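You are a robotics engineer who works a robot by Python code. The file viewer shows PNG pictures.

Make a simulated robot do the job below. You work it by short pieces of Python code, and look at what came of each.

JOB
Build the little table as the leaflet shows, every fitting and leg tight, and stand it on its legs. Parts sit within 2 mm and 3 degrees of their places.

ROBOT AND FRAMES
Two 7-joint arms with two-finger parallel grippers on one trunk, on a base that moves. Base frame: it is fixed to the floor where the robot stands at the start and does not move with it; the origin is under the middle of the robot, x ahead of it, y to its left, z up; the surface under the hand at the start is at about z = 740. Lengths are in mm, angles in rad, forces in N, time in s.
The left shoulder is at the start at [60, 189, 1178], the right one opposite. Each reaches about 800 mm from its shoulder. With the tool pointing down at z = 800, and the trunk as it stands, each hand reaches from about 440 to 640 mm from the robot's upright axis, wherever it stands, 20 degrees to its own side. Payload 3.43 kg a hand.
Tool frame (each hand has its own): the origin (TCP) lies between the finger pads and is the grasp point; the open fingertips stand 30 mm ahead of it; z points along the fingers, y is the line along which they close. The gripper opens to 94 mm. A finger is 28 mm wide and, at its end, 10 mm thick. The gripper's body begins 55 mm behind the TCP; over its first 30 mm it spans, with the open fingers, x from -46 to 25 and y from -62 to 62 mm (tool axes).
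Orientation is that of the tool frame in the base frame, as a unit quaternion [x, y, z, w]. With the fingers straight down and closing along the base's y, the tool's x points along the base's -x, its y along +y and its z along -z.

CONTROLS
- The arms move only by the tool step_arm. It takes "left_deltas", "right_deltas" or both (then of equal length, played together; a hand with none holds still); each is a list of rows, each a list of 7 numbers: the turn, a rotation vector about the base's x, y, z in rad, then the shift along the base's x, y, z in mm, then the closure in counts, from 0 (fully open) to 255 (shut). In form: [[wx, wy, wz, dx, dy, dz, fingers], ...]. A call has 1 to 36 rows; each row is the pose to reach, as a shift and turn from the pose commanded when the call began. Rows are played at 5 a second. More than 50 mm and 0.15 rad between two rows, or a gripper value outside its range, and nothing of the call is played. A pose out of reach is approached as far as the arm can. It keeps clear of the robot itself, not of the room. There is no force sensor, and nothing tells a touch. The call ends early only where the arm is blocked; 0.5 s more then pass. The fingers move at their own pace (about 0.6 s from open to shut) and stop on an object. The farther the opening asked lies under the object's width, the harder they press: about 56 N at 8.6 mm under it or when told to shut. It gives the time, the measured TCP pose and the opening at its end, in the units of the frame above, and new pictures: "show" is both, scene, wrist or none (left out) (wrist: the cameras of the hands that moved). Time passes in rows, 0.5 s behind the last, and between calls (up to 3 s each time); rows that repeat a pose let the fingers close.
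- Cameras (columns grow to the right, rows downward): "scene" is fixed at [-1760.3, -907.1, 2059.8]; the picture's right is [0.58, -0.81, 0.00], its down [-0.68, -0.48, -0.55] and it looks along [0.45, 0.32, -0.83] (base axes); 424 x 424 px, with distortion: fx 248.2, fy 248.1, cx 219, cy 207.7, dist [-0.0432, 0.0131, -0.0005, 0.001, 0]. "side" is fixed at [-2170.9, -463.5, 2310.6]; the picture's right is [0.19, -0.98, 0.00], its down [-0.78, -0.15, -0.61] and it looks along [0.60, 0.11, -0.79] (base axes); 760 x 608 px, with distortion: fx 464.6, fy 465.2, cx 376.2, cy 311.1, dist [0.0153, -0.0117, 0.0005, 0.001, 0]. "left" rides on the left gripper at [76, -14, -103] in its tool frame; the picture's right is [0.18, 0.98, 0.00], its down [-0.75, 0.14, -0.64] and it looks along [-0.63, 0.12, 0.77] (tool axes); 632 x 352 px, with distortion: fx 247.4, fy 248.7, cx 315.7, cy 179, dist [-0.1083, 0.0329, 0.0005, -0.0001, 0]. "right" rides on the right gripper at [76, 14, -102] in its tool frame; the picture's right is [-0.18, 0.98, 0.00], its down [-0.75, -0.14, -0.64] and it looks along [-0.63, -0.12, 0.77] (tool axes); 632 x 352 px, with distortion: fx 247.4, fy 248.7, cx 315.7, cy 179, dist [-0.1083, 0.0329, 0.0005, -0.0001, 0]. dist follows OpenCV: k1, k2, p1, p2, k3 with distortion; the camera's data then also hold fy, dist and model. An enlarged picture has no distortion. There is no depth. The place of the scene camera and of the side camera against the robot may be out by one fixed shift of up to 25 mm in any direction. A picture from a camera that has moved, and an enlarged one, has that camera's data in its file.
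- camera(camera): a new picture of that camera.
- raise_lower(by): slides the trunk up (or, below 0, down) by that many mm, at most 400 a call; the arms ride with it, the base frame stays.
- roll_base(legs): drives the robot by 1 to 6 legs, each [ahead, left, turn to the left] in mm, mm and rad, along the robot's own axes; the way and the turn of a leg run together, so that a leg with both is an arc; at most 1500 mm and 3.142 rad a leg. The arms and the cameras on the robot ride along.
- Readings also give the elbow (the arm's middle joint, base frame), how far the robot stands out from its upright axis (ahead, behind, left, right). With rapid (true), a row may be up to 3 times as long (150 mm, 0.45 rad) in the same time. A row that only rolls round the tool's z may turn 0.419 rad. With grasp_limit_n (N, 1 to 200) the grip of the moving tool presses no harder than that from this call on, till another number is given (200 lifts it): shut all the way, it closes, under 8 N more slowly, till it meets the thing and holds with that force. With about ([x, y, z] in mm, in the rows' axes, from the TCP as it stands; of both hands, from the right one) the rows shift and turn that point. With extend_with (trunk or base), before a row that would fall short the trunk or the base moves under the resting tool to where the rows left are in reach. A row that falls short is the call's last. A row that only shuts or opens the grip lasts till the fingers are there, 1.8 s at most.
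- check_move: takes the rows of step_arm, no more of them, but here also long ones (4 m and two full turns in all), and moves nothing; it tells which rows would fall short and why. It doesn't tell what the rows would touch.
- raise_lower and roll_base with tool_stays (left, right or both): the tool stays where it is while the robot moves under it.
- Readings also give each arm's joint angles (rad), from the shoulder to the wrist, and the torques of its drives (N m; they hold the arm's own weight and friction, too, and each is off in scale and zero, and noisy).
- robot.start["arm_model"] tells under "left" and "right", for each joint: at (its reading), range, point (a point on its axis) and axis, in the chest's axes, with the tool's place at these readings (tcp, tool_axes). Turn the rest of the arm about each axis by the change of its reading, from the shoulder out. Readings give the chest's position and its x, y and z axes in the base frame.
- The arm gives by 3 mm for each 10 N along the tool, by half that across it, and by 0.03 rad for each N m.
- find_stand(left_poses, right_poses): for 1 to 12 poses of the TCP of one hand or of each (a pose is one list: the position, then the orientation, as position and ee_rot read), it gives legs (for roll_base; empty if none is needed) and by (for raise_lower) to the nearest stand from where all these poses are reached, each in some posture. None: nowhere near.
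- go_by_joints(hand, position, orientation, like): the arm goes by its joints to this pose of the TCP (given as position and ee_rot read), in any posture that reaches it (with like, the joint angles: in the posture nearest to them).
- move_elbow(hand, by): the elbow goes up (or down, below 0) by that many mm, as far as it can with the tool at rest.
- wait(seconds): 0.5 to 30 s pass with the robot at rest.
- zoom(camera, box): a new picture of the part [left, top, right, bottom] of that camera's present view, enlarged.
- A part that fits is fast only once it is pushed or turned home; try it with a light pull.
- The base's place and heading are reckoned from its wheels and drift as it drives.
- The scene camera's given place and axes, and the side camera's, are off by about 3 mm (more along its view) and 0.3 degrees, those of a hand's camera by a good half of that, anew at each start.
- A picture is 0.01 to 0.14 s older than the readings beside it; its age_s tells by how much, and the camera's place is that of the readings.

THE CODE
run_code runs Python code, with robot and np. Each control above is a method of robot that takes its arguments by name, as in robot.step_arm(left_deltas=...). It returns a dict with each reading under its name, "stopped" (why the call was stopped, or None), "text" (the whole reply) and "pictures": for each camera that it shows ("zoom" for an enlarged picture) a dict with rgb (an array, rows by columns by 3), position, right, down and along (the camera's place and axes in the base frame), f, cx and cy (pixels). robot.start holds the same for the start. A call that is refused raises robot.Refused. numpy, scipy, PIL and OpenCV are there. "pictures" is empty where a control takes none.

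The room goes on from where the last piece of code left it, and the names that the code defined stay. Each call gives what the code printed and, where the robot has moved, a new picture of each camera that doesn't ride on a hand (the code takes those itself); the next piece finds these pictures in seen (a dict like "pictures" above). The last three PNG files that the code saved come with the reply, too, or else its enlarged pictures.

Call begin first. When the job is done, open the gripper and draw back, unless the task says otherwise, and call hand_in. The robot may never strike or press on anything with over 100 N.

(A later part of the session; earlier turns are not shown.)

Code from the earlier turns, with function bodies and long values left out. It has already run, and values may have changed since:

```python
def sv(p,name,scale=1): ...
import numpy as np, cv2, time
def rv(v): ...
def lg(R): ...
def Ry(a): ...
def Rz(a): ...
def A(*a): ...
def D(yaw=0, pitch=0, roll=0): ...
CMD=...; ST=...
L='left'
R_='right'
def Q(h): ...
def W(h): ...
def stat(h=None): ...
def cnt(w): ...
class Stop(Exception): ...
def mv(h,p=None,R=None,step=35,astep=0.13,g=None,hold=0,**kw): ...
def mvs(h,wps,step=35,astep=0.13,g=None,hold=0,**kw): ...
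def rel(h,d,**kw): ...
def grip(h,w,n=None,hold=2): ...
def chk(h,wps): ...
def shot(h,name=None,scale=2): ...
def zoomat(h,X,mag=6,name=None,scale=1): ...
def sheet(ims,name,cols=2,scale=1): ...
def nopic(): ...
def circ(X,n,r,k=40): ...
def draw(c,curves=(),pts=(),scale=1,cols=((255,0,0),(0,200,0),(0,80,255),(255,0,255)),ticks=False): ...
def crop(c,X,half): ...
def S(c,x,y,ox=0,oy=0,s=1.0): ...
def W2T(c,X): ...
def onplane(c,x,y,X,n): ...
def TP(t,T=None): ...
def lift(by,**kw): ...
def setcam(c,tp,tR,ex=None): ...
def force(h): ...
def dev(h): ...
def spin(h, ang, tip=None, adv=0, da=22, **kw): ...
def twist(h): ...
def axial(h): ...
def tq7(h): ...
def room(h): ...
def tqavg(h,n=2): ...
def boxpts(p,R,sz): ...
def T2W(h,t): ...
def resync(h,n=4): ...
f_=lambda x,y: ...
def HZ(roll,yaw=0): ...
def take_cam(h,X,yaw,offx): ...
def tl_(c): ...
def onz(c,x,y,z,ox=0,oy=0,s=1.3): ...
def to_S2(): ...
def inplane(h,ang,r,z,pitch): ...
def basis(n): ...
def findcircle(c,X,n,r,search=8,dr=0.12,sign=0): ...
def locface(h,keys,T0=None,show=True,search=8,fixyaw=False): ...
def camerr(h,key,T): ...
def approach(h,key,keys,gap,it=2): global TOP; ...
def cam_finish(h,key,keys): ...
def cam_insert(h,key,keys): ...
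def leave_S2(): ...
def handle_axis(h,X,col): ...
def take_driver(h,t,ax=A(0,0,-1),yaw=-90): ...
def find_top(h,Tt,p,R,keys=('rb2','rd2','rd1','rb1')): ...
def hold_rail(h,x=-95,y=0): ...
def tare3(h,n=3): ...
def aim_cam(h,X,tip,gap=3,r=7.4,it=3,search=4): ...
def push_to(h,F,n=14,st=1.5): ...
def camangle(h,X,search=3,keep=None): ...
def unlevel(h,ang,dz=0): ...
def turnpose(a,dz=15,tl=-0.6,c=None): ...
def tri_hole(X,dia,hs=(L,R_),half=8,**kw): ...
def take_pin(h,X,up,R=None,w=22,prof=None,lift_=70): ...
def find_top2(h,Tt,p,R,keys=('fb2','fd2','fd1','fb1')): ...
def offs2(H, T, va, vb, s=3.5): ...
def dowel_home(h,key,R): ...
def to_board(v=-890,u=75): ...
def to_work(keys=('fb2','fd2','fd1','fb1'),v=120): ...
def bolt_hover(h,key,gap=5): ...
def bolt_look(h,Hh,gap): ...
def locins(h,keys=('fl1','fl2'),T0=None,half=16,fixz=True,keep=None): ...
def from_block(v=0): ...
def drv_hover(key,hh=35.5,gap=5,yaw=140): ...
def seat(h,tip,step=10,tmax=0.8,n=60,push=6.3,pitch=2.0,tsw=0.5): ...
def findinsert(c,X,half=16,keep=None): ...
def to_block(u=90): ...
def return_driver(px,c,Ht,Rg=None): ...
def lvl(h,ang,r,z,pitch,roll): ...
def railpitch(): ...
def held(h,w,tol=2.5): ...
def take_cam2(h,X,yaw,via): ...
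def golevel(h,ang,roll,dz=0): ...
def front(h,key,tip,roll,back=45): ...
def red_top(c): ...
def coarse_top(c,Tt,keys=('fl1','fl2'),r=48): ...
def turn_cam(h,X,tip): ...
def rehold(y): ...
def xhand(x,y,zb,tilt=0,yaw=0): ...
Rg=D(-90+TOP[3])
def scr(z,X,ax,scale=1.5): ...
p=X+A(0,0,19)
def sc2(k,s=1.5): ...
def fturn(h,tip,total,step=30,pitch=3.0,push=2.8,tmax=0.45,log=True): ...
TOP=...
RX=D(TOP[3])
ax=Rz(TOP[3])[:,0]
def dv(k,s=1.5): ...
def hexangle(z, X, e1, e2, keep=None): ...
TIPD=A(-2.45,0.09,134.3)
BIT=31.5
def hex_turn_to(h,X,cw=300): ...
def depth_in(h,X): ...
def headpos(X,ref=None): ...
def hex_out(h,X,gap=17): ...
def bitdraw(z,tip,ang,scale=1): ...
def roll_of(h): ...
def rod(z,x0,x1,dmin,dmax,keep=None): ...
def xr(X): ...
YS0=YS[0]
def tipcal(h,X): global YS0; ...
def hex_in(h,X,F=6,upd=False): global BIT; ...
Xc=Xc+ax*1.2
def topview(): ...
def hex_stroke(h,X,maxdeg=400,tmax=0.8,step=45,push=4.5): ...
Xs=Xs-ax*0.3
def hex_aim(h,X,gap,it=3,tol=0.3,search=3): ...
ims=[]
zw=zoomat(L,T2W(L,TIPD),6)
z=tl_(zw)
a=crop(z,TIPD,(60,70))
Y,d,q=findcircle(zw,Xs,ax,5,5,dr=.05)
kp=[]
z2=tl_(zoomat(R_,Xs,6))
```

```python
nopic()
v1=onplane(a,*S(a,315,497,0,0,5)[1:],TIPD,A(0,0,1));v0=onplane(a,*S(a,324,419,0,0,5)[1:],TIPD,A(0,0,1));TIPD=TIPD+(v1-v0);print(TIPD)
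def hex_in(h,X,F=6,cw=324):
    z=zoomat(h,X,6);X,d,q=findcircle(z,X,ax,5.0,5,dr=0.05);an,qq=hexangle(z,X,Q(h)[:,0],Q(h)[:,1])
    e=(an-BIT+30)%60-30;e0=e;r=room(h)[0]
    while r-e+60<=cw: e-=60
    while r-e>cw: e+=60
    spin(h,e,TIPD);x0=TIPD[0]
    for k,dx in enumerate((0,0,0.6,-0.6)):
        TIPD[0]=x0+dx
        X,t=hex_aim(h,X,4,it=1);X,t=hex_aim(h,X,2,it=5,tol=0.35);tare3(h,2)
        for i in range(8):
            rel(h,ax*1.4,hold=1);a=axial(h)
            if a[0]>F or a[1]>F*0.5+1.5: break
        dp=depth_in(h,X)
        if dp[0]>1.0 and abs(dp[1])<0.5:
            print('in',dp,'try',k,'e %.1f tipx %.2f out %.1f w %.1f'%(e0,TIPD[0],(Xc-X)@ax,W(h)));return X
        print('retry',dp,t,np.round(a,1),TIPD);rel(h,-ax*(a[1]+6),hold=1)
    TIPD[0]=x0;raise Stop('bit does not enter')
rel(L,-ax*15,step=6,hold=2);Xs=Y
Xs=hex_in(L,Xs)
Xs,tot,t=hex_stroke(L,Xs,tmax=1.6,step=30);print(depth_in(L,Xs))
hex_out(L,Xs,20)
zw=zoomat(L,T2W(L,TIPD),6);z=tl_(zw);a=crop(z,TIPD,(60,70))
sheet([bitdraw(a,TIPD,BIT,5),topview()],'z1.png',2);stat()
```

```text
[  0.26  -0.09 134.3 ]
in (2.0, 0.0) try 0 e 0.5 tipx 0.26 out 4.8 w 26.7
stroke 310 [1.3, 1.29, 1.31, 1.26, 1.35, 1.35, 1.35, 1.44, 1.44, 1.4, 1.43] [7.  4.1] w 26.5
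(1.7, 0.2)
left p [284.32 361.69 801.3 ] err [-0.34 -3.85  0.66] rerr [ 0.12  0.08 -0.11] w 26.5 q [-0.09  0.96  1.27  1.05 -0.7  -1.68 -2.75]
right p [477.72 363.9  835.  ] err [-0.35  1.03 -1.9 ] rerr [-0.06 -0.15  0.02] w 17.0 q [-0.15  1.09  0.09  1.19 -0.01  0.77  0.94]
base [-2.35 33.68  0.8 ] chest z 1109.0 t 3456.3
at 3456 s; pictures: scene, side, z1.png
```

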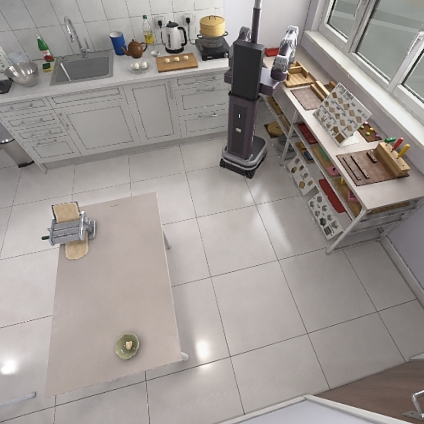

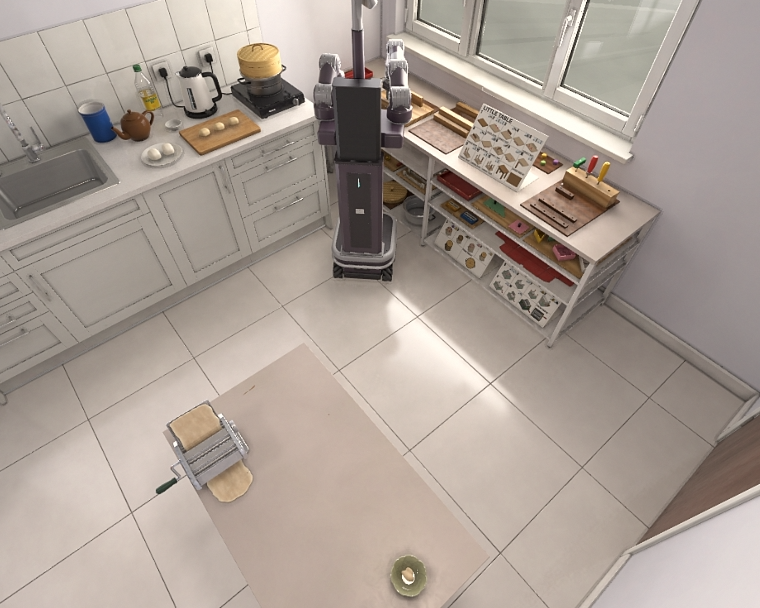

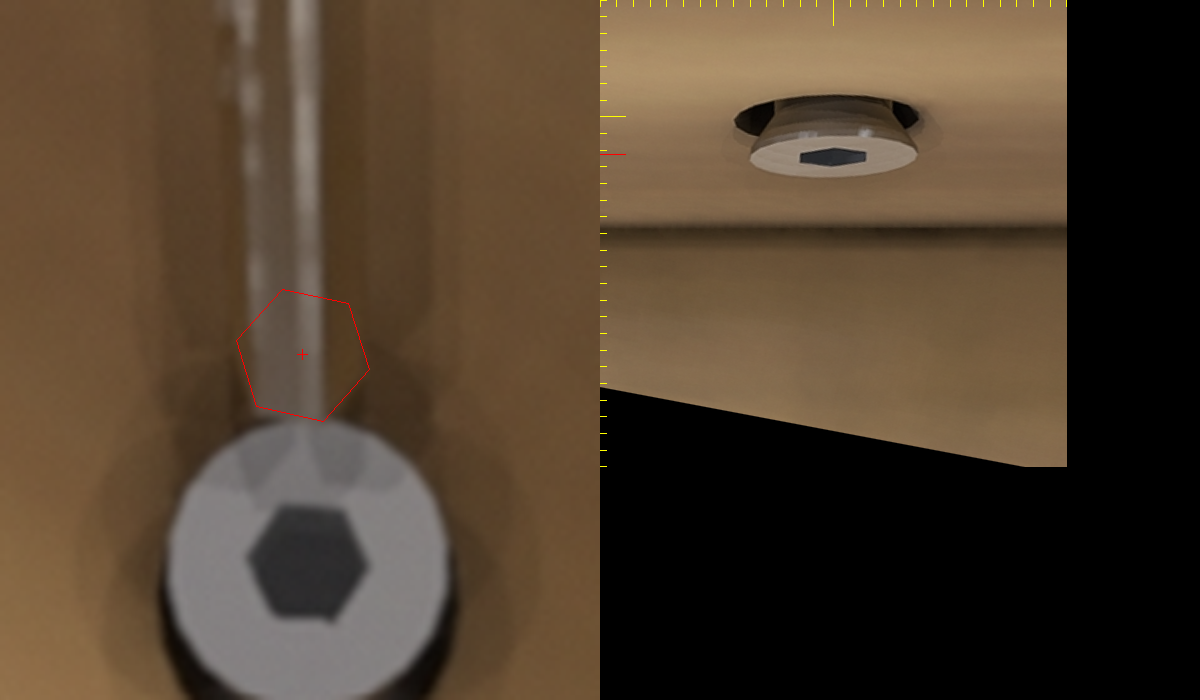

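```python
nopic()
Xs=hex_in(L,Xs)
def hex_seat(h,X,tmax=2.0,fast=150):
    tot=0;out=[];ims=[]
    while room(h)[0]>9:
        st=min(30 if tot<fast else 8,room(h)[0]-7);a=axial(h)
        if out and tl>1.65: st=min(st,4)
        spin(h,st,TIPD,3*st/360+np.clip(0.25*(6-a[1]),-0.5,0.5),dev=20);tot+=st;tl=tq7(h);out.append('%d:%.2f/%.1f/%.1f'%(tot,tl,twist(h),W(h)))
        if tl>tmax or W(h)>27.4 or (tot>30 and tl<0.9): break
    print(' '.join(out),np.round(axial(h),1));return X+ax*3*tot/360
Xs=hex_seat(L,Xs)
sheet([zoomat(L,Xs,6),topview()],'z1.png',2,1.4);stat()
```

```text
retry (-0.6, 0.3) [ 0.24 -0.22  2.  ] [7.1 3. ] [  0.26  -0.09 134.3 ]
retry (-0.4, 0.3) [0.12 0.24 2.  ] [7.2 3.1] [  0.26  -0.09 134.3 ]
in (1.4, 0.1) try 2 e -7.9 tipx 0.86 out 2.2 w 26.4
30:1.40/1.9/26.4 60:1.38/1.7/26.4 90:1.42/2.1/26.4 120:1.36/2.0/26.4 150:1.40/2.1/26.8 158:1.26/1.7/26.8 166:1.32/1.7/26.8 174:1.41/1.8/26.8 182:1.46/2.0/26.8 190:1.46/2.1/26.8 198:1.37/2.0/26.8 206:1.36/1.9/26.8 214:1.40/2.2/26.8 222:1.35/1.9/26.8 230:1.53/2.2/26.8 238:1.47/2.3/26.8 246:1.37/2.1/26.8 254:1.50/2.2/26.8 262:1.50/2.3/26.8 270:1.53/2.5/26.8 278:2.04/3.1/26.9 [11.4  7.3]
left p [308.39 359.6  798.7 ] err [-7.25 -6.56 -2.45] rerr [-3.11 -0.32  0.61] w 26.9 q [-0.17  1.04  1.11  1.13 -0.61 -1.69 -2.16]
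right p [477.93 363.97 835.3 ] err [-0.13  1.09 -1.6 ] rerr [ 1.51 -0.37 -0.08] w 17.0 q [-0.14  1.07  0.09  1.21  0.02  0.73  0.92]
base [-2.28 33.75  0.8 ] chest z 1107.4 t 3501.9
at 3502 s; pictures: scene, side, z1.png
```

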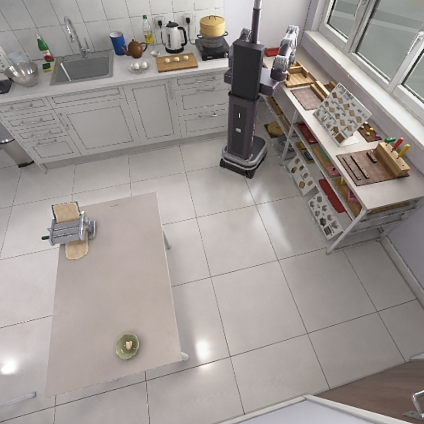

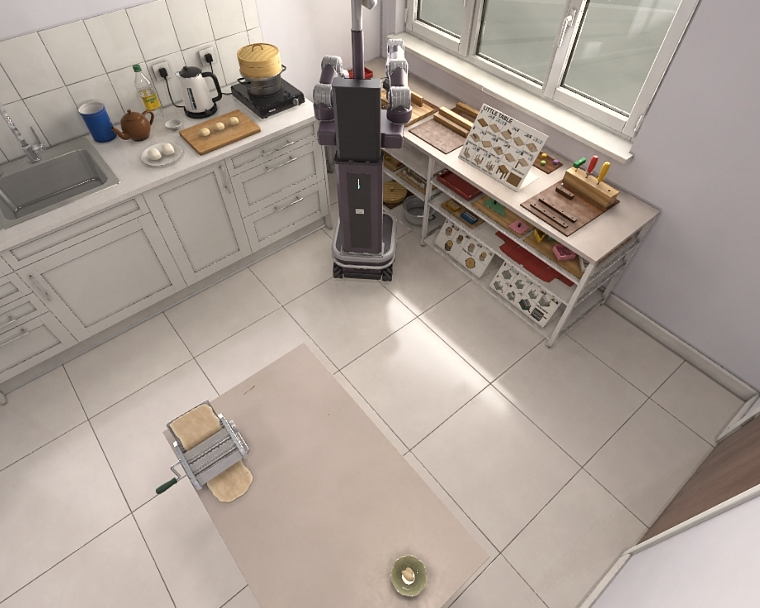

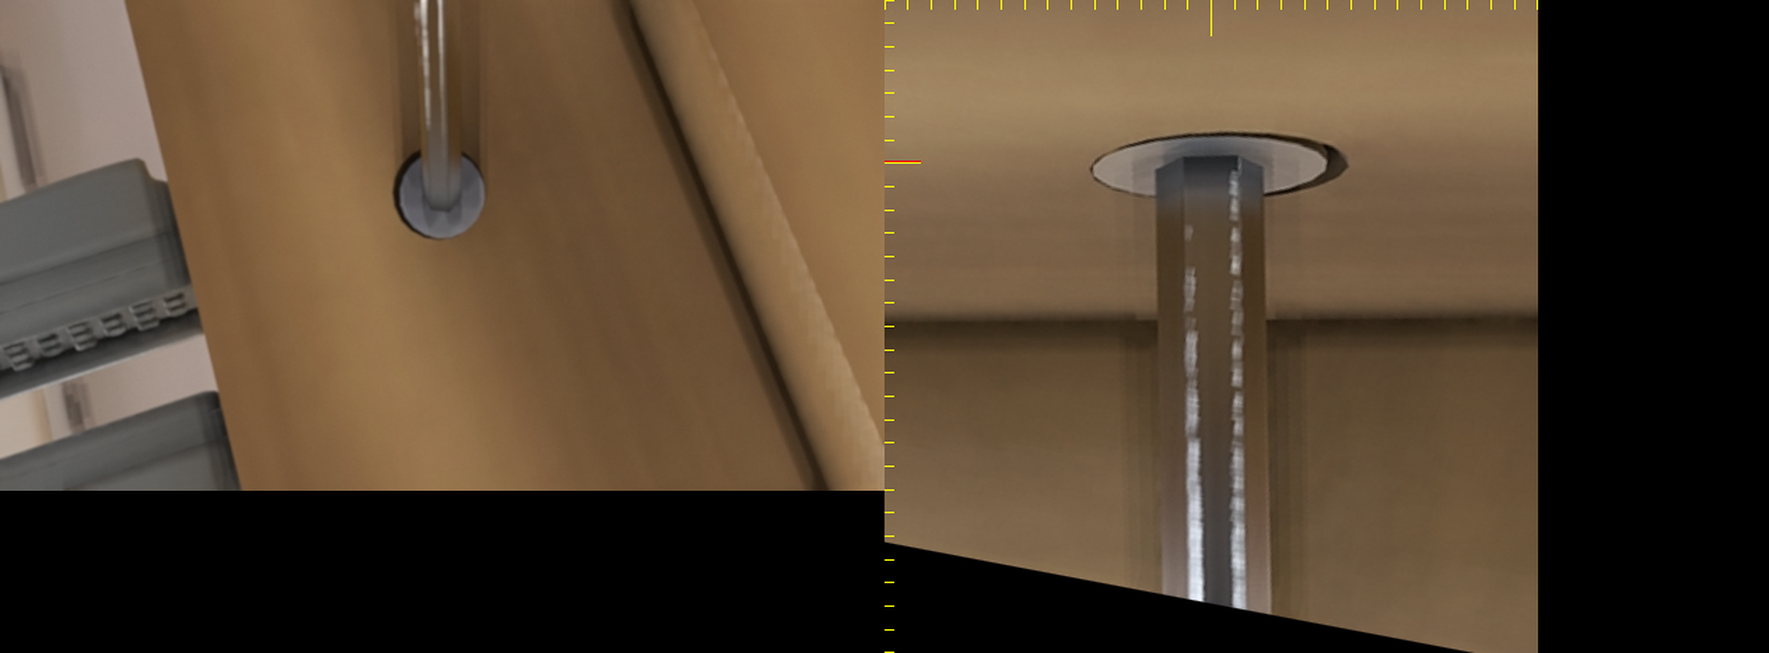

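```python
nopic()
pR0,RR0=CMD[R_]
def counter(a):
    M=rv(ax*np.radians(a));mv(R_,Xc+M@(pR0-Xc),M@RR0,hold=2,dev=20)
counter(-1.5);print(tqavg(L,3),twist(L),np.degrees(lg(Q(R_)@RR0.T)))
for i in range(6):
    spin(L,2,TIPD,dev=25);t=tqavg(L,3);print(round(t,2),round(twist(L),1),W(L),np.degrees(lg(Q(R_)@RR0.T)).round(1),np.round(axial(L),1))
    if t>2.4 or W(L)>27.4: break
sheet([zoomat(L,Xs,6),topview()],'z1.png',2,1.4)
```

```text
1.8366666666666667 2.8859026060131887 [ 0.94 -0.48 -0.19]
2.03 3.1 26.9 [ 0.6 -0.4 -0.2] [10.2  4.5]
2.09 3.3 26.9 [ 0.5 -0.4 -0.2] [10.1  4.4]
2.17 3.1 26.9 [ 0.5 -0.3 -0.2] [10.6  4.4]
2.28 3.1 26.9 [ 0.5 -0.4 -0.2] [9.8 3.7]
2.51 3.8 26.9 [ 0.5 -0.4 -0.2] [8.2 3.6]
at 3509 s; pictures: scene, side, z1.png
```

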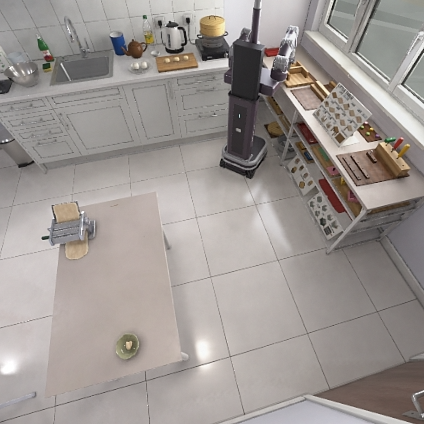

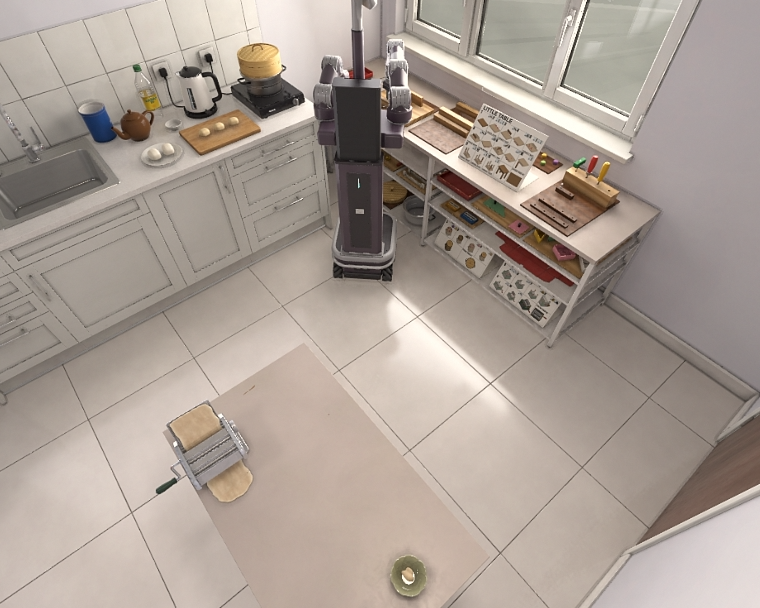

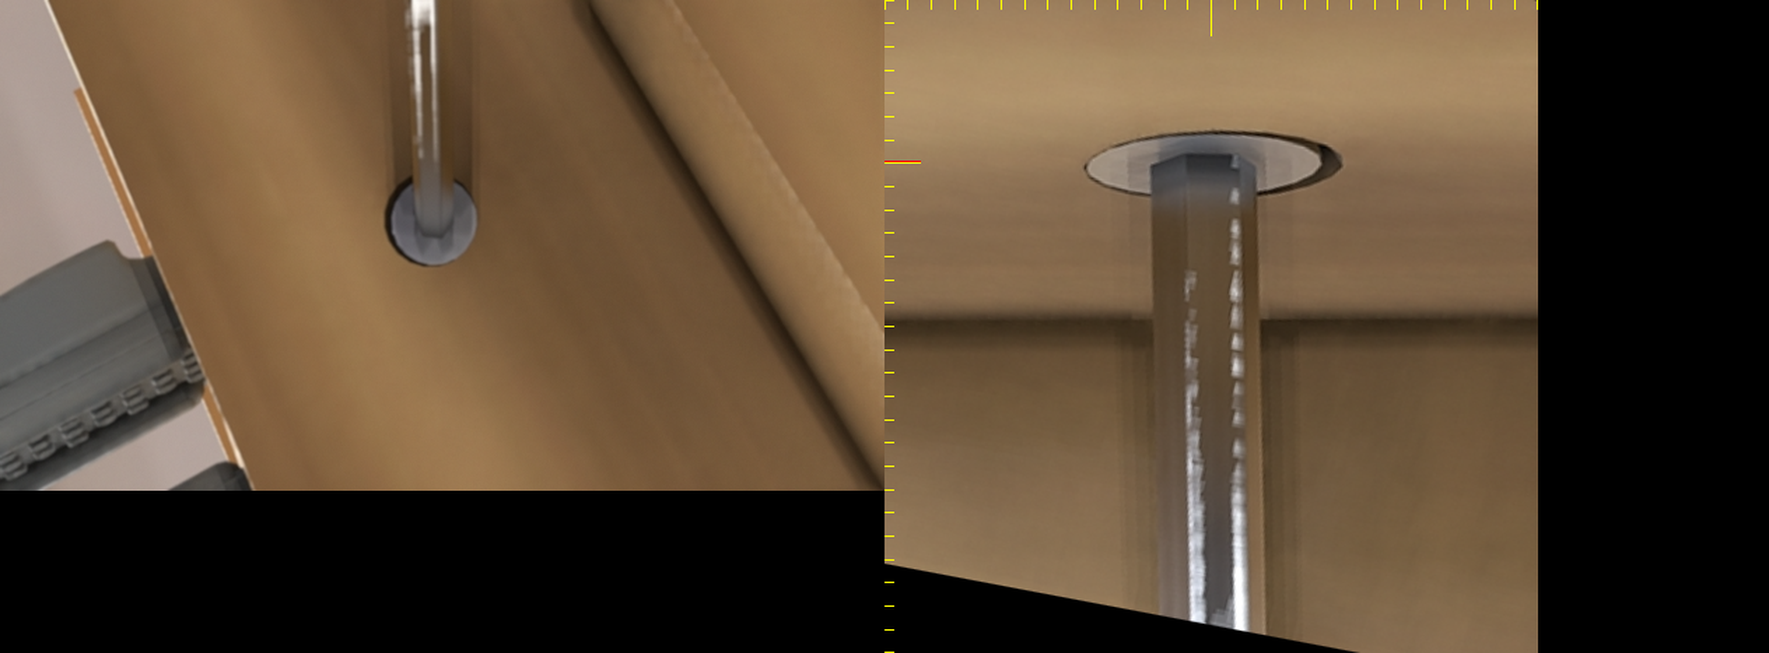

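```python
nopic()
spin(L,-4,TIPD,dev=25);counter(0);hex_out(L,Xs,30);im0=topview()
zw=zoomat(L,T2W(L,TIPD),6);a=crop(tl_(zw),TIPD,(60,70))
grip(R_,50,hold=3);rel(R_,(0,0,40),step=15);resync(R_);mv(R_,TP((-70,-14,180)),RX,g=cnt(94),hold=2)
T=locins(R_,('fl1','fl2','rl1','rl2'),TOP,half=10)
c=shot(R_);za=zoomat(R_,TP((-95,0,45)),5);zb=zoomat(R_,TP((86,0,60)),6)
if T is not None: TOP=T
bx=[boxpts(TP((0,0,30)),Rz(TOP[3]),(172,18,60)),circ(TP((-104,0,30.2)),ax,5.4)]
sheet([draw(k,bx,scale=1.5) for k in (c,za,zb)]+[bitdraw(a,TIPD,BIT,3.7)],'z1.png',2)
```

```text
resync right [-1.01 -0.34 -1.53] [-0.12 -0.17 -0.08]
locins ['fl1', 'rl1'] [547.14 363.57 770.9    0.74] res 0.02
at 3518 s; pictures: scene, side, z1.png
```

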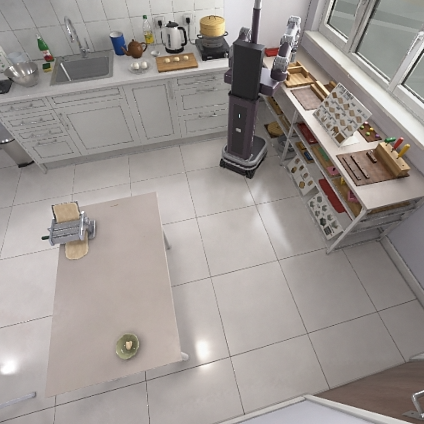

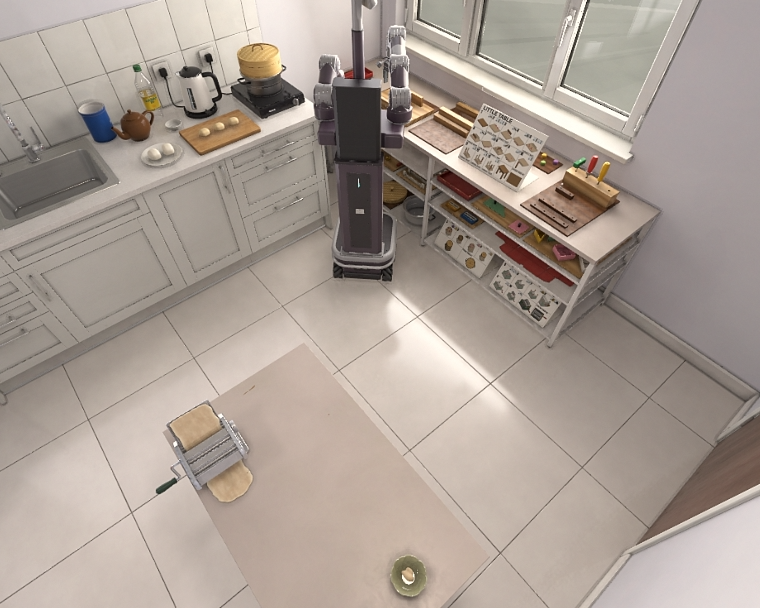

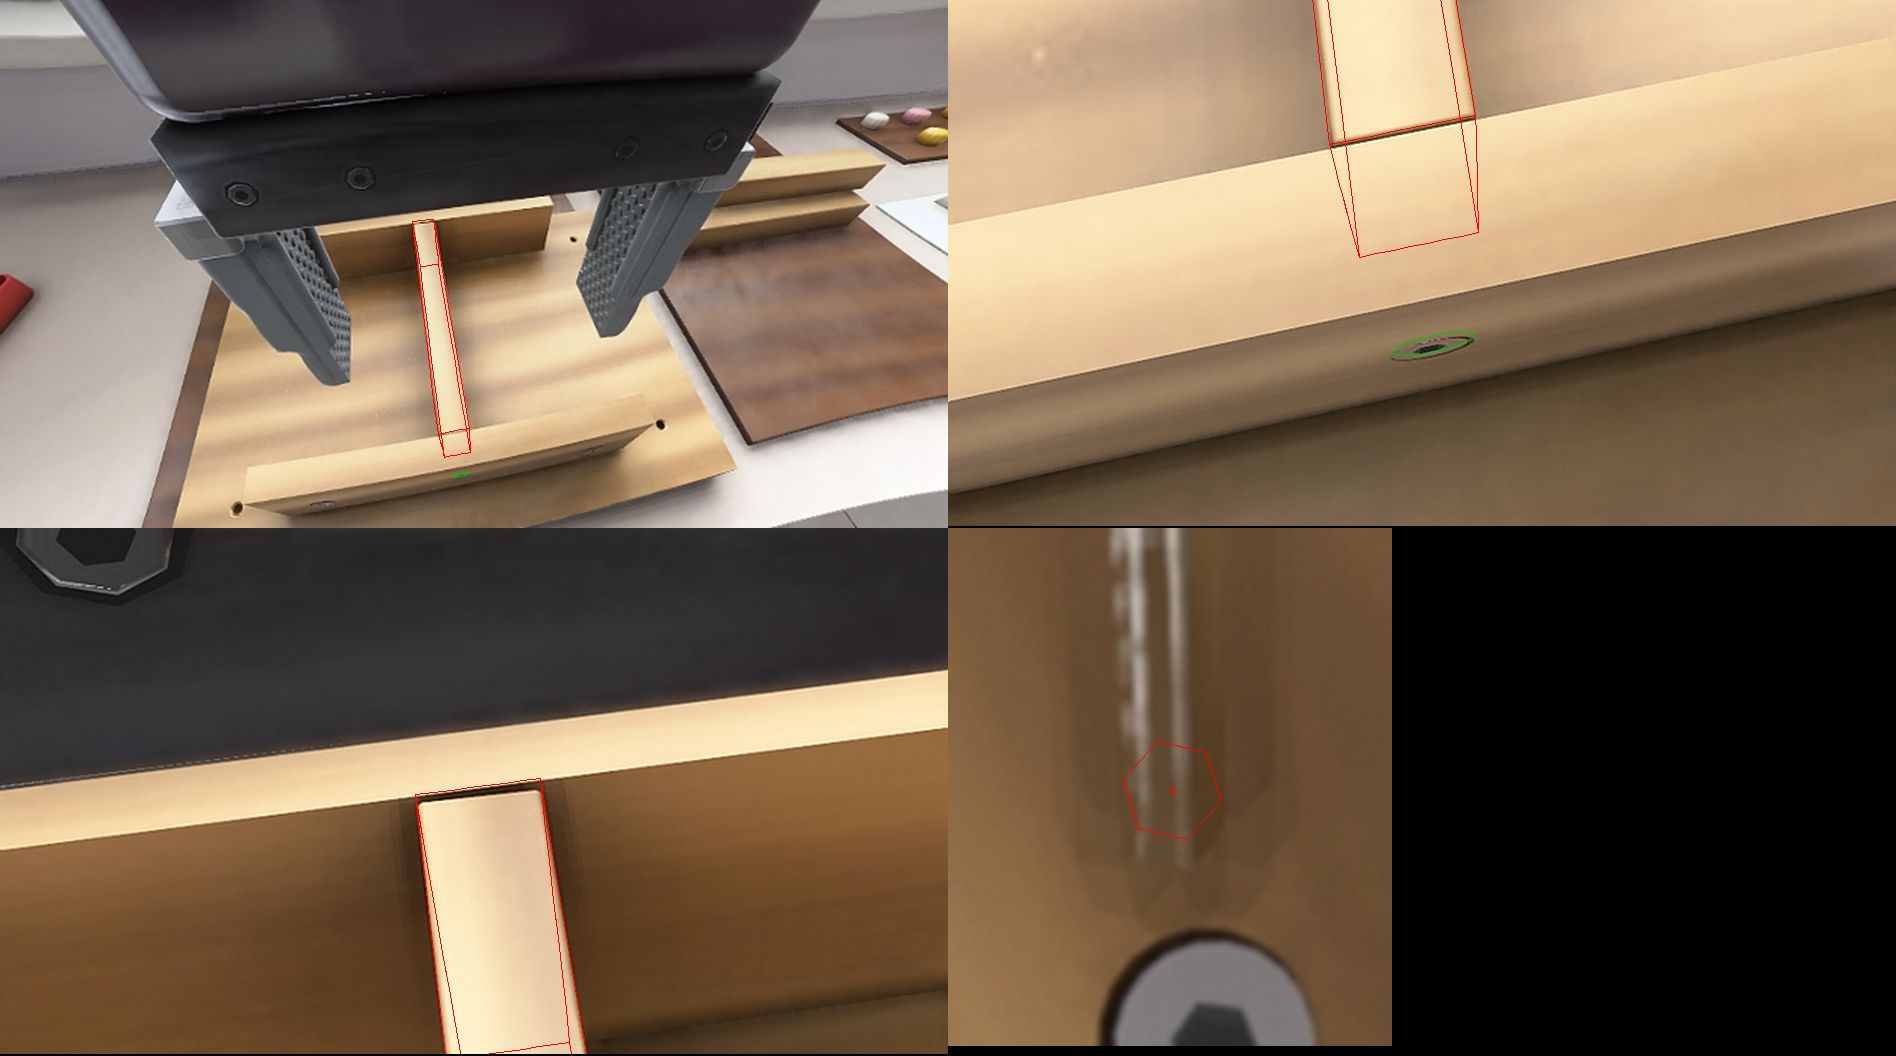

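```python
nopic()
TIPD[0]=2.2
resync(L);unlevel(L,22,20);mv(L,A(110,400,1020),D(45))
def railpose(T,gy,dz=0,hy=-90,gx=-95,tl=0):
    return T[:3]+Rz(T[3])@A(gx,gy,63.5+dz),Rz(T[3])@Ry(tl)@D(hy)
T0=TOP.copy();GY=30
p,Rg=railpose(T0,GY);mv(R_,p+A(0,0,110),D(0),g=cnt(44));mv(R_,p+A(0,0,70),Rg,hold=2);mv(R_,p,Rg,step=15,hold=2);tare3(R_)
print(grip(R_,0,hold=5),dev(R_),force(R_))
def turn_T(a,Te,T0):
    s=min(1,a/25,(180-a)/25);T=T0*(1-a/180)+Te*a/180;T[1]+=20*s;T[3]=T0[3]+a*(180-T0[3])/180;return T
Te=A(546,363,T0[2],180)
print(chk(R_,[railpose(turn_T(a,Te,T0),GY,7,tl=0.8) for a in range(10,136,10)]))
mv(R_,*railpose(T0,GY,7,tl=0.8),step=3,hold=3);print(dev(R_),force(R_),W(R_))
for a in (5,10,15,20,30):
    mv(R_,*railpose(turn_T(a,Te,T0),GY,7,tl=0.8),step=6,astep=0.04,hold=1);print(a,dev(R_).round(1),round(twist(R_),1),round(tq7(R_),2),W(R_))
    if W(R_)>18.5: break
c=shot(R_,'z1.png')
```

```text
resync left [-0.08 -6.03 -0.27] [ 0.1  -0.03 -0.08]
Traceback (most recent call last):
  File "code290", line 7, in <module>
    p,Rg=railpose(T0,GY);mv(R_,p+A(0,0,110),D(0),g=cnt(44));mv(R_,p+A(0,0,70),Rg,hold=2);mv(R_,p,Rg,step=15,hold=2);tare3(R_)
                         ~~^^^^^^^^^^^^^^^^^^^^^^^^^^^^^^^^
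Stop: CHECK: right hand would fall short: row 2 (row 2: joint 6 at its end (1 is at the shoulder); short by 23.0 mm and 0.0 rad; the last pose is in reach with the trunk moved by 50.0 mm; with extend_with the robot looks for a place from which the rows are in reach)
at 3530 s; pictures: scene, side
```

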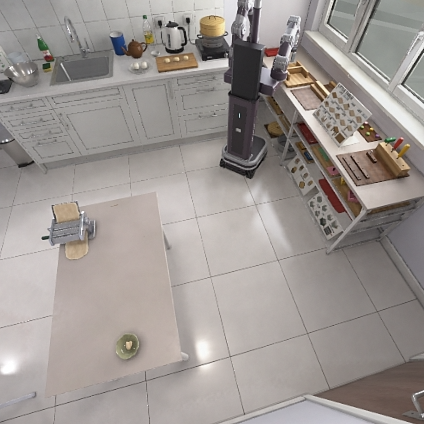

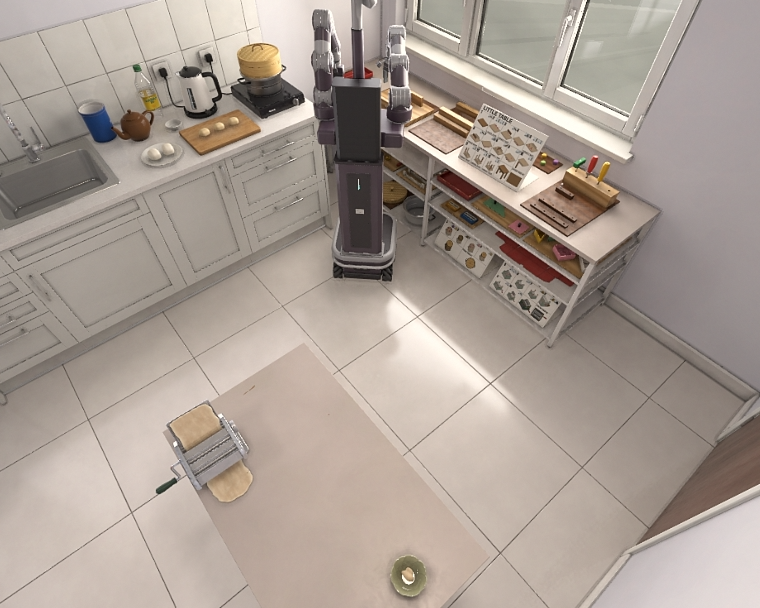

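```python
nopic()
lift(1135-ST['chest position'][2]);stat()
p,Rg=railpose(T0,GY);mv(R_,p+A(0,-20,75),D(0),g=cnt(44));mv(R_,p+A(0,0,60),Rg,hold=2);resync(R_);mv(R_,p,Rg,step=15,hold=2);tare3(R_)
print(grip(R_,0,hold=5),dev(R_),force(R_))
def turn_T(a,Te,T0):
    s=min(1,a/25,(180-a)/25);T=T0*(1-a/180)+Te*a/180;T[1]+=20*s;T[3]=T0[3]+a*(180-T0[3])/180;return T
Te=A(546,363,T0[2],180)
print(chk(R_,[railpose(turn_T(a,Te,T0),GY,7,tl=0.8) for a in range(10,136,10)]))
mv(R_,*railpose(T0,GY,7,tl=0.8),step=3,hold=3);print(dev(R_),force(R_),W(R_))
for a in (5,10,15,20,30):
    mv(R_,*railpose(turn_T(a,Te,T0),GY,7,tl=0.8),step=6,astep=0.04,hold=1);print(a,dev(R_).round(1),round(twist(R_),1),round(tq7(R_),2),W(R_))
    if W(R_)>18.5: break
c=shot(R_,'z1.png')
```

```text
left p [ 108.48  400.94 1044.1 ] err [-1.52  0.94 -0.3 ] rerr [0.   0.32 0.16] w 26.6 q [-0.04  0.07  0.17  2.22 -0.01  0.68  0.03]
right p [474.01 351.32 973.8 ] err [-0.27  1.85 -1.5 ] rerr [ 0.04 -0.11 -0.08] w 93.8 q [-0.14  0.84  0.05  1.31 -0.01  0.94  0.93]
base [-2.28 33.75  0.8 ] chest z 1135.3 t 3530.7
resync right [-0.54  1.13  0.17] [-0.15 -0.06 -0.21]
17.3 [-1.14  0.31  1.3 ] [ 3.89  0.75 -4.7 ]
every row is in reach
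[-0.73 -0.26 -5.8 ] [ 1.18 -1.41 13.31] 17.3
5 [ 1.4 -0.6 -2.7] -1.9 1.02 17.4
10 [ 0.  -0.9 -4.2] -1.9 0.87 17.4
15 [ 0.9 -1.5 -4.6] -1.5 0.9 17.4
20 [ 0.6 -0.6 -3.8] -1.3 0.85 17.3
30 [ 1.6 -0.4 -3.9] -1.6 1.07 17.3
at 3548 s; pictures: scene, side, z1.png
```

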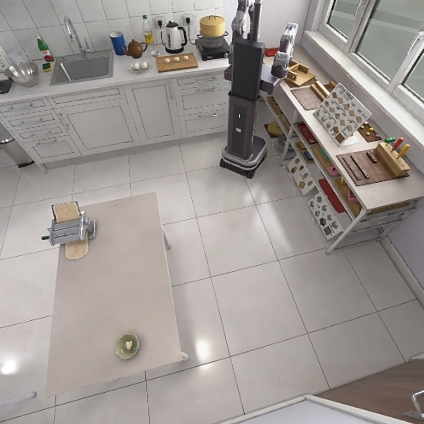

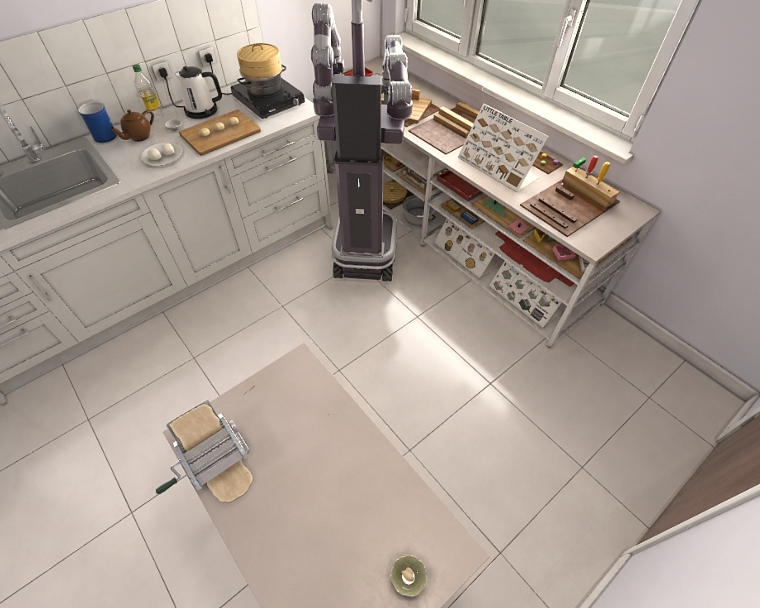

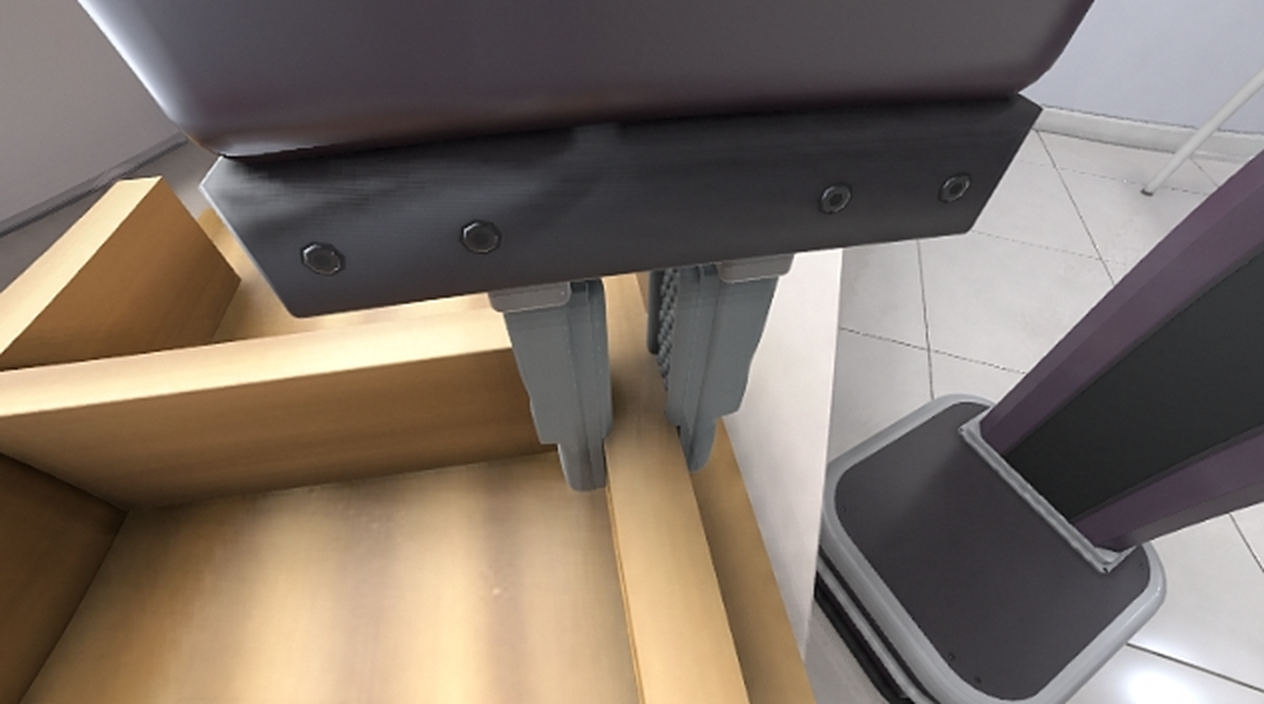

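```python
nopic()
for a in range(45,136,15):
    mvs(R_,[railpose(turn_T(b,Te,T0),GY,7,tl=0.8) for b in (a-10,a-5,a)],step=8,astep=0.045);print(a,dev(R_).round(1),round(twist(R_),1),round(tq7(R_),2),W(R_))
    if W(R_)>18.5 or abs(twist(R_))>3: break
print(chk(R_,[railpose(turn_T(a,Te,T0),GY,7,tl=0.8) for a in range(140,181,5)]))
c=shot(R_,'z1.png',1.5)
```

```text
45 [ 1.7 -0.9  1.5] -1.0 0.42 17.0
60 [ 1.8 -1.2 -0.2] -0.9 0.4 17.2
75 [ 0.9 -2.   0.2] -0.9 0.49 17.1
90 [1.7 0.3 0.2] -0.8 0.64 17.1
105 [ 2.4  0.9 -2.8] 0.1 0.56 17.3
120 [ 0.8 -0.5 -1.4] -0.1 0.42 17.2
135 [ 1.3 -0.4 -1.7] -0.6 0.63 17.2
right hand would fall short: row 3, 4, 5, 6, 7, 8, 9 (row 3: joint 6 at its end (1 is at the shoulder); short by 9.0 mm and 0.087 rad; no clear posture reaches the last pose from here; it does with the base 100.0 mm ahead and 0.0 to the left; it does with the tool turned by [-0.367, -0.384, 0.0] rad about the base axes; with extend_with the robot looks for a place from which the rows are in reach)
at 3560 s; pictures: scene, side, z1.png
```

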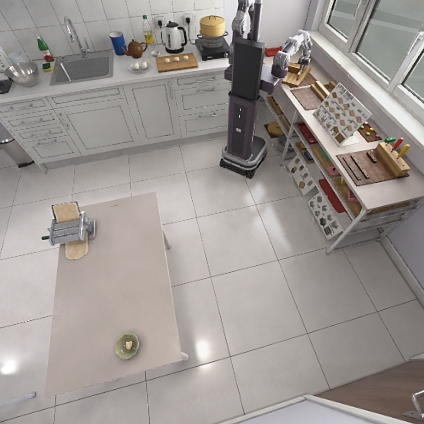

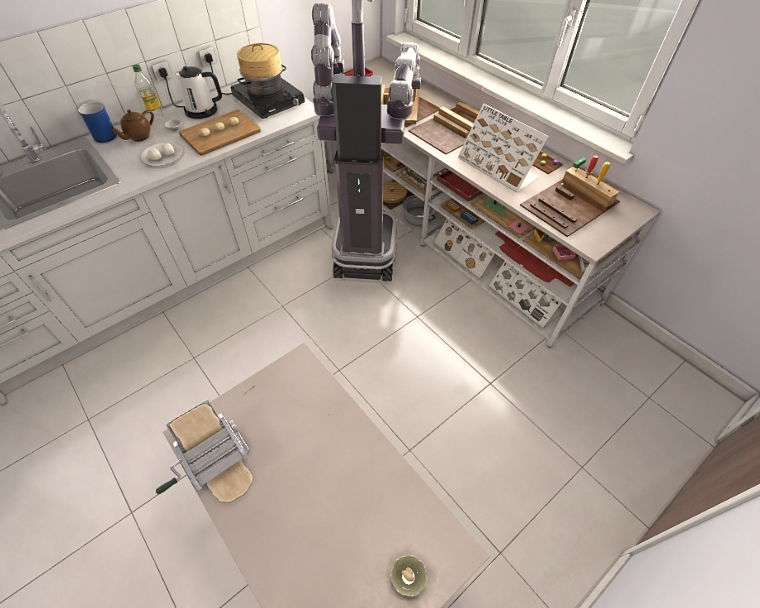

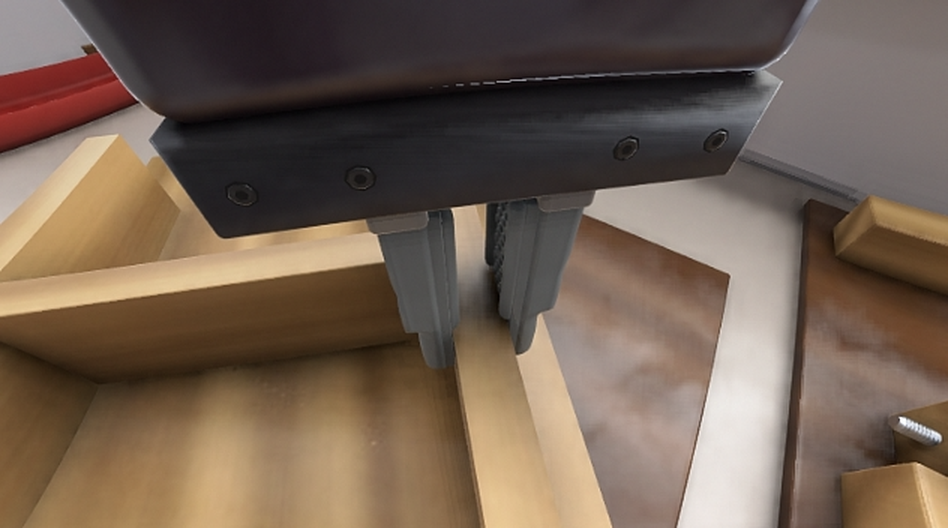

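```python
nopic()
T1=turn_T(140,Te,T0)
mv(R_,*railpose(T1,GY,7,tl=0.8),step=8,astep=0.045,hold=1);mv(R_,*railpose(T1,GY,0),step=2,hold=3);print(dev(R_),force(R_),twist(R_))
grip(R_,50,hold=3);rel(R_,(-3,-3,45),step=12);rel(R_,(-40,-20,15));resync(R_)
p,Rg=railpose(T1,45,gx=95)
mv(R_,A(440,300,940),D(50),g=cnt(94),hold=2);c=shot(R_)
T2=locins(R_,('fl1','fl2','rl1','rl2'),T1,half=12)
if T2 is not None: T1=T2
bx=[boxpts(TP((x,0,30),T1),Rz(T1[3]),(18,230,60)) for x in (-95,95)]
sv(dict(rgb=draw(c,bx,scale=2)),'z1.png')
```

```text
[ 2.91 -1.53  2.6 ] [-3.2  -0.6  10.21] -0.08068737507129506
resync right [0.56 0.27 1.2 ] [-0.01  0.32  0.27]
locins ['fl2', 'rl2'] [547.48 380.72 770.9  139.89] res 1.26
at 3570 s; pictures: scene, side, z1.png
```

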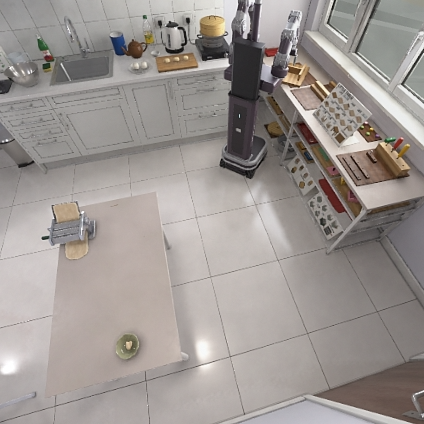

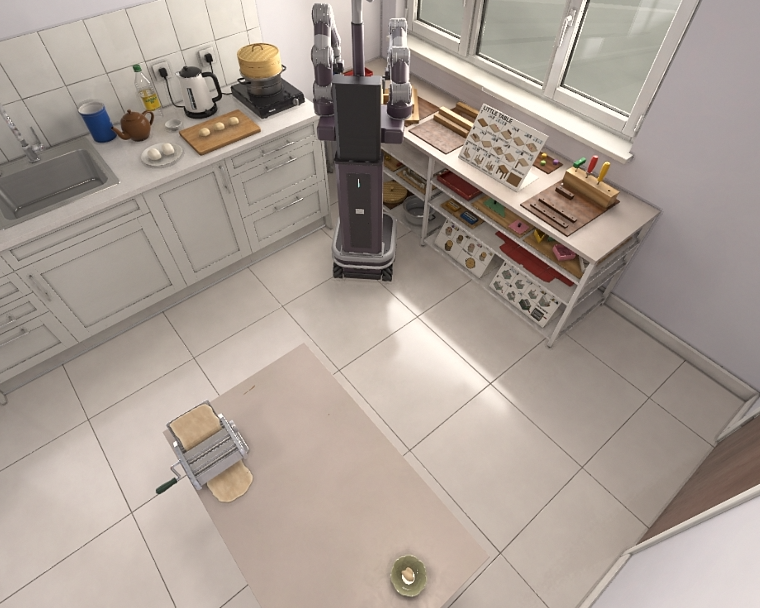

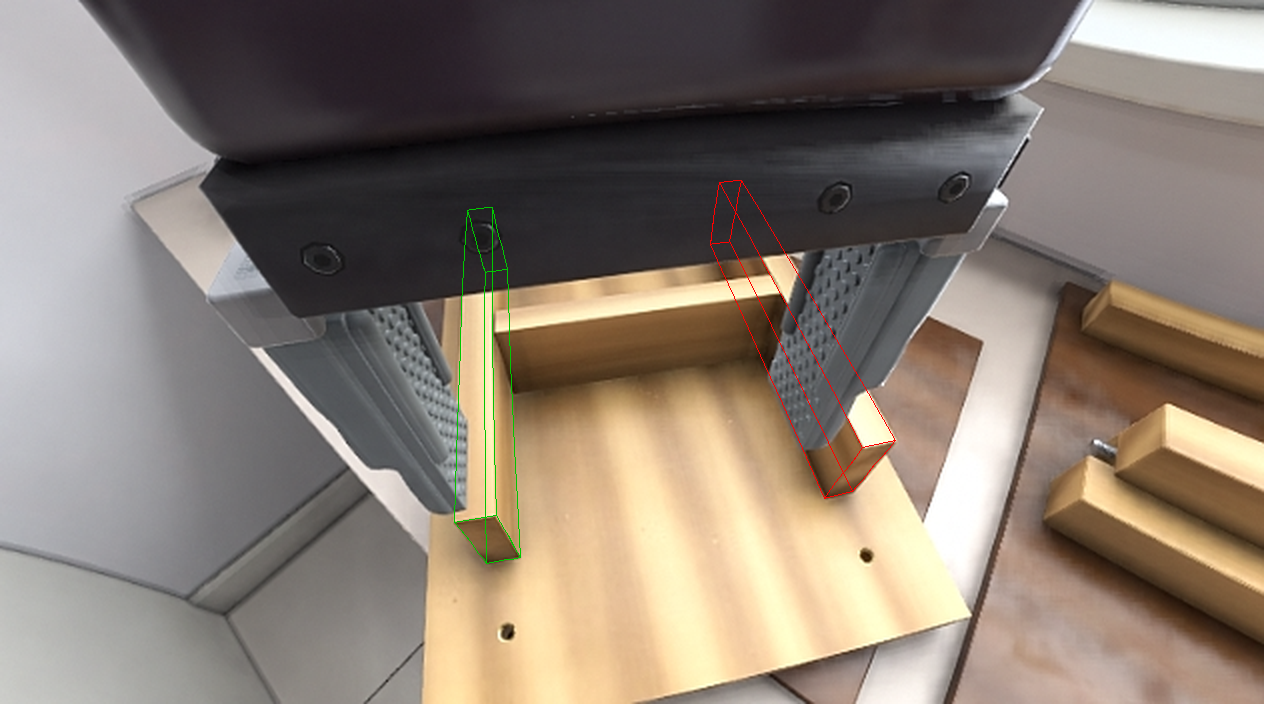

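```python
nopic()
p,Rg=railpose(T1,40,gx=95);mv(R_,p+A(-5,-10,55),Rg,g=cnt(48),hold=1);mv(R_,p+A(0,0,40),step=15);mv(R_,p,step=12,hold=2);tare3(R_)
print(grip(R_,0,hold=5),dev(R_),force(R_))
mv(R_,*railpose(T1,40,7,gx=95,tl=-0.8),step=3,hold=3)
for a in (150,160,170,180):
    mvs(R_,[railpose(turn_T(b,Te,T0),40,7,gx=95,tl=-0.8) for b in (a-5,a)],step=8,astep=0.045,hold=1);print(a,dev(R_).round(1),round(twist(R_),1),round(tq7(R_),2),W(R_))
    if W(R_)>18.5 or abs(twist(R_))>3: raise Stop('twist')
mv(R_,*railpose(Te,40,0,gx=95),step=2,hold=3);grip(R_,50,hold=3);rel(R_,(0,0,50),step=12);resync(R_)
mv(R_,A(420,320,950),D(30),g=cnt(94),hold=2);c=shot(R_)
T=A(Te[0],Te[1],770.9,0);T2=locins(R_,('fl1','fl2','rl1','rl2'),T,half=12)
if T2 is None: mv(R_,A(400,300,950),D(30),g=cnt(20),hold=3);c=shot(R_);T2=locins(R_,('fl1','fl2','rl1','rl2'),T,half=12)
TOP=T2.copy();TOPk=T2.copy()
bx=[boxpts(TP((x,0,30)),Rz(TOP[3]),(18,230,60)) for x in (-95,95)]+[boxpts(TP((0,0,30)),Rz(TOP[3]),(172,18,60))]
sheet([draw(c,bx,scale=1.5),draw(zoomat(R_,TP((-95,0,45)),4),bx[2:]+[circ(TP((-104,0,30.2)),(1,0,0),5.4)],scale=1.5)],'z1.png',2)
```

```text
17.0 [-0.48 -0.12 -0.7 ] [ 0.1   1.55 -3.86]
150 [-0.4 -0.3 -2.4] -1.2 0.63 17.3
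160 [-0.3  0.2 -2.6] -0.8 0.31 17.4
170 [ 0.2  0.3 -1.9] -0.9 0.53 17.4
180 [-0.4 -0.3 -2. ] -0.2 0.22 17.4
resync right [-0.09  0.99 -1.18] [-0.11  0.04 -0.05]
locins: only ['fl1']
locins ['fl1', 'fl2', 'rl1'] [545.18 364.18 770.9   -0.2 ] res 1.57
at 3593 s; pictures: scene, side, z1.png
```

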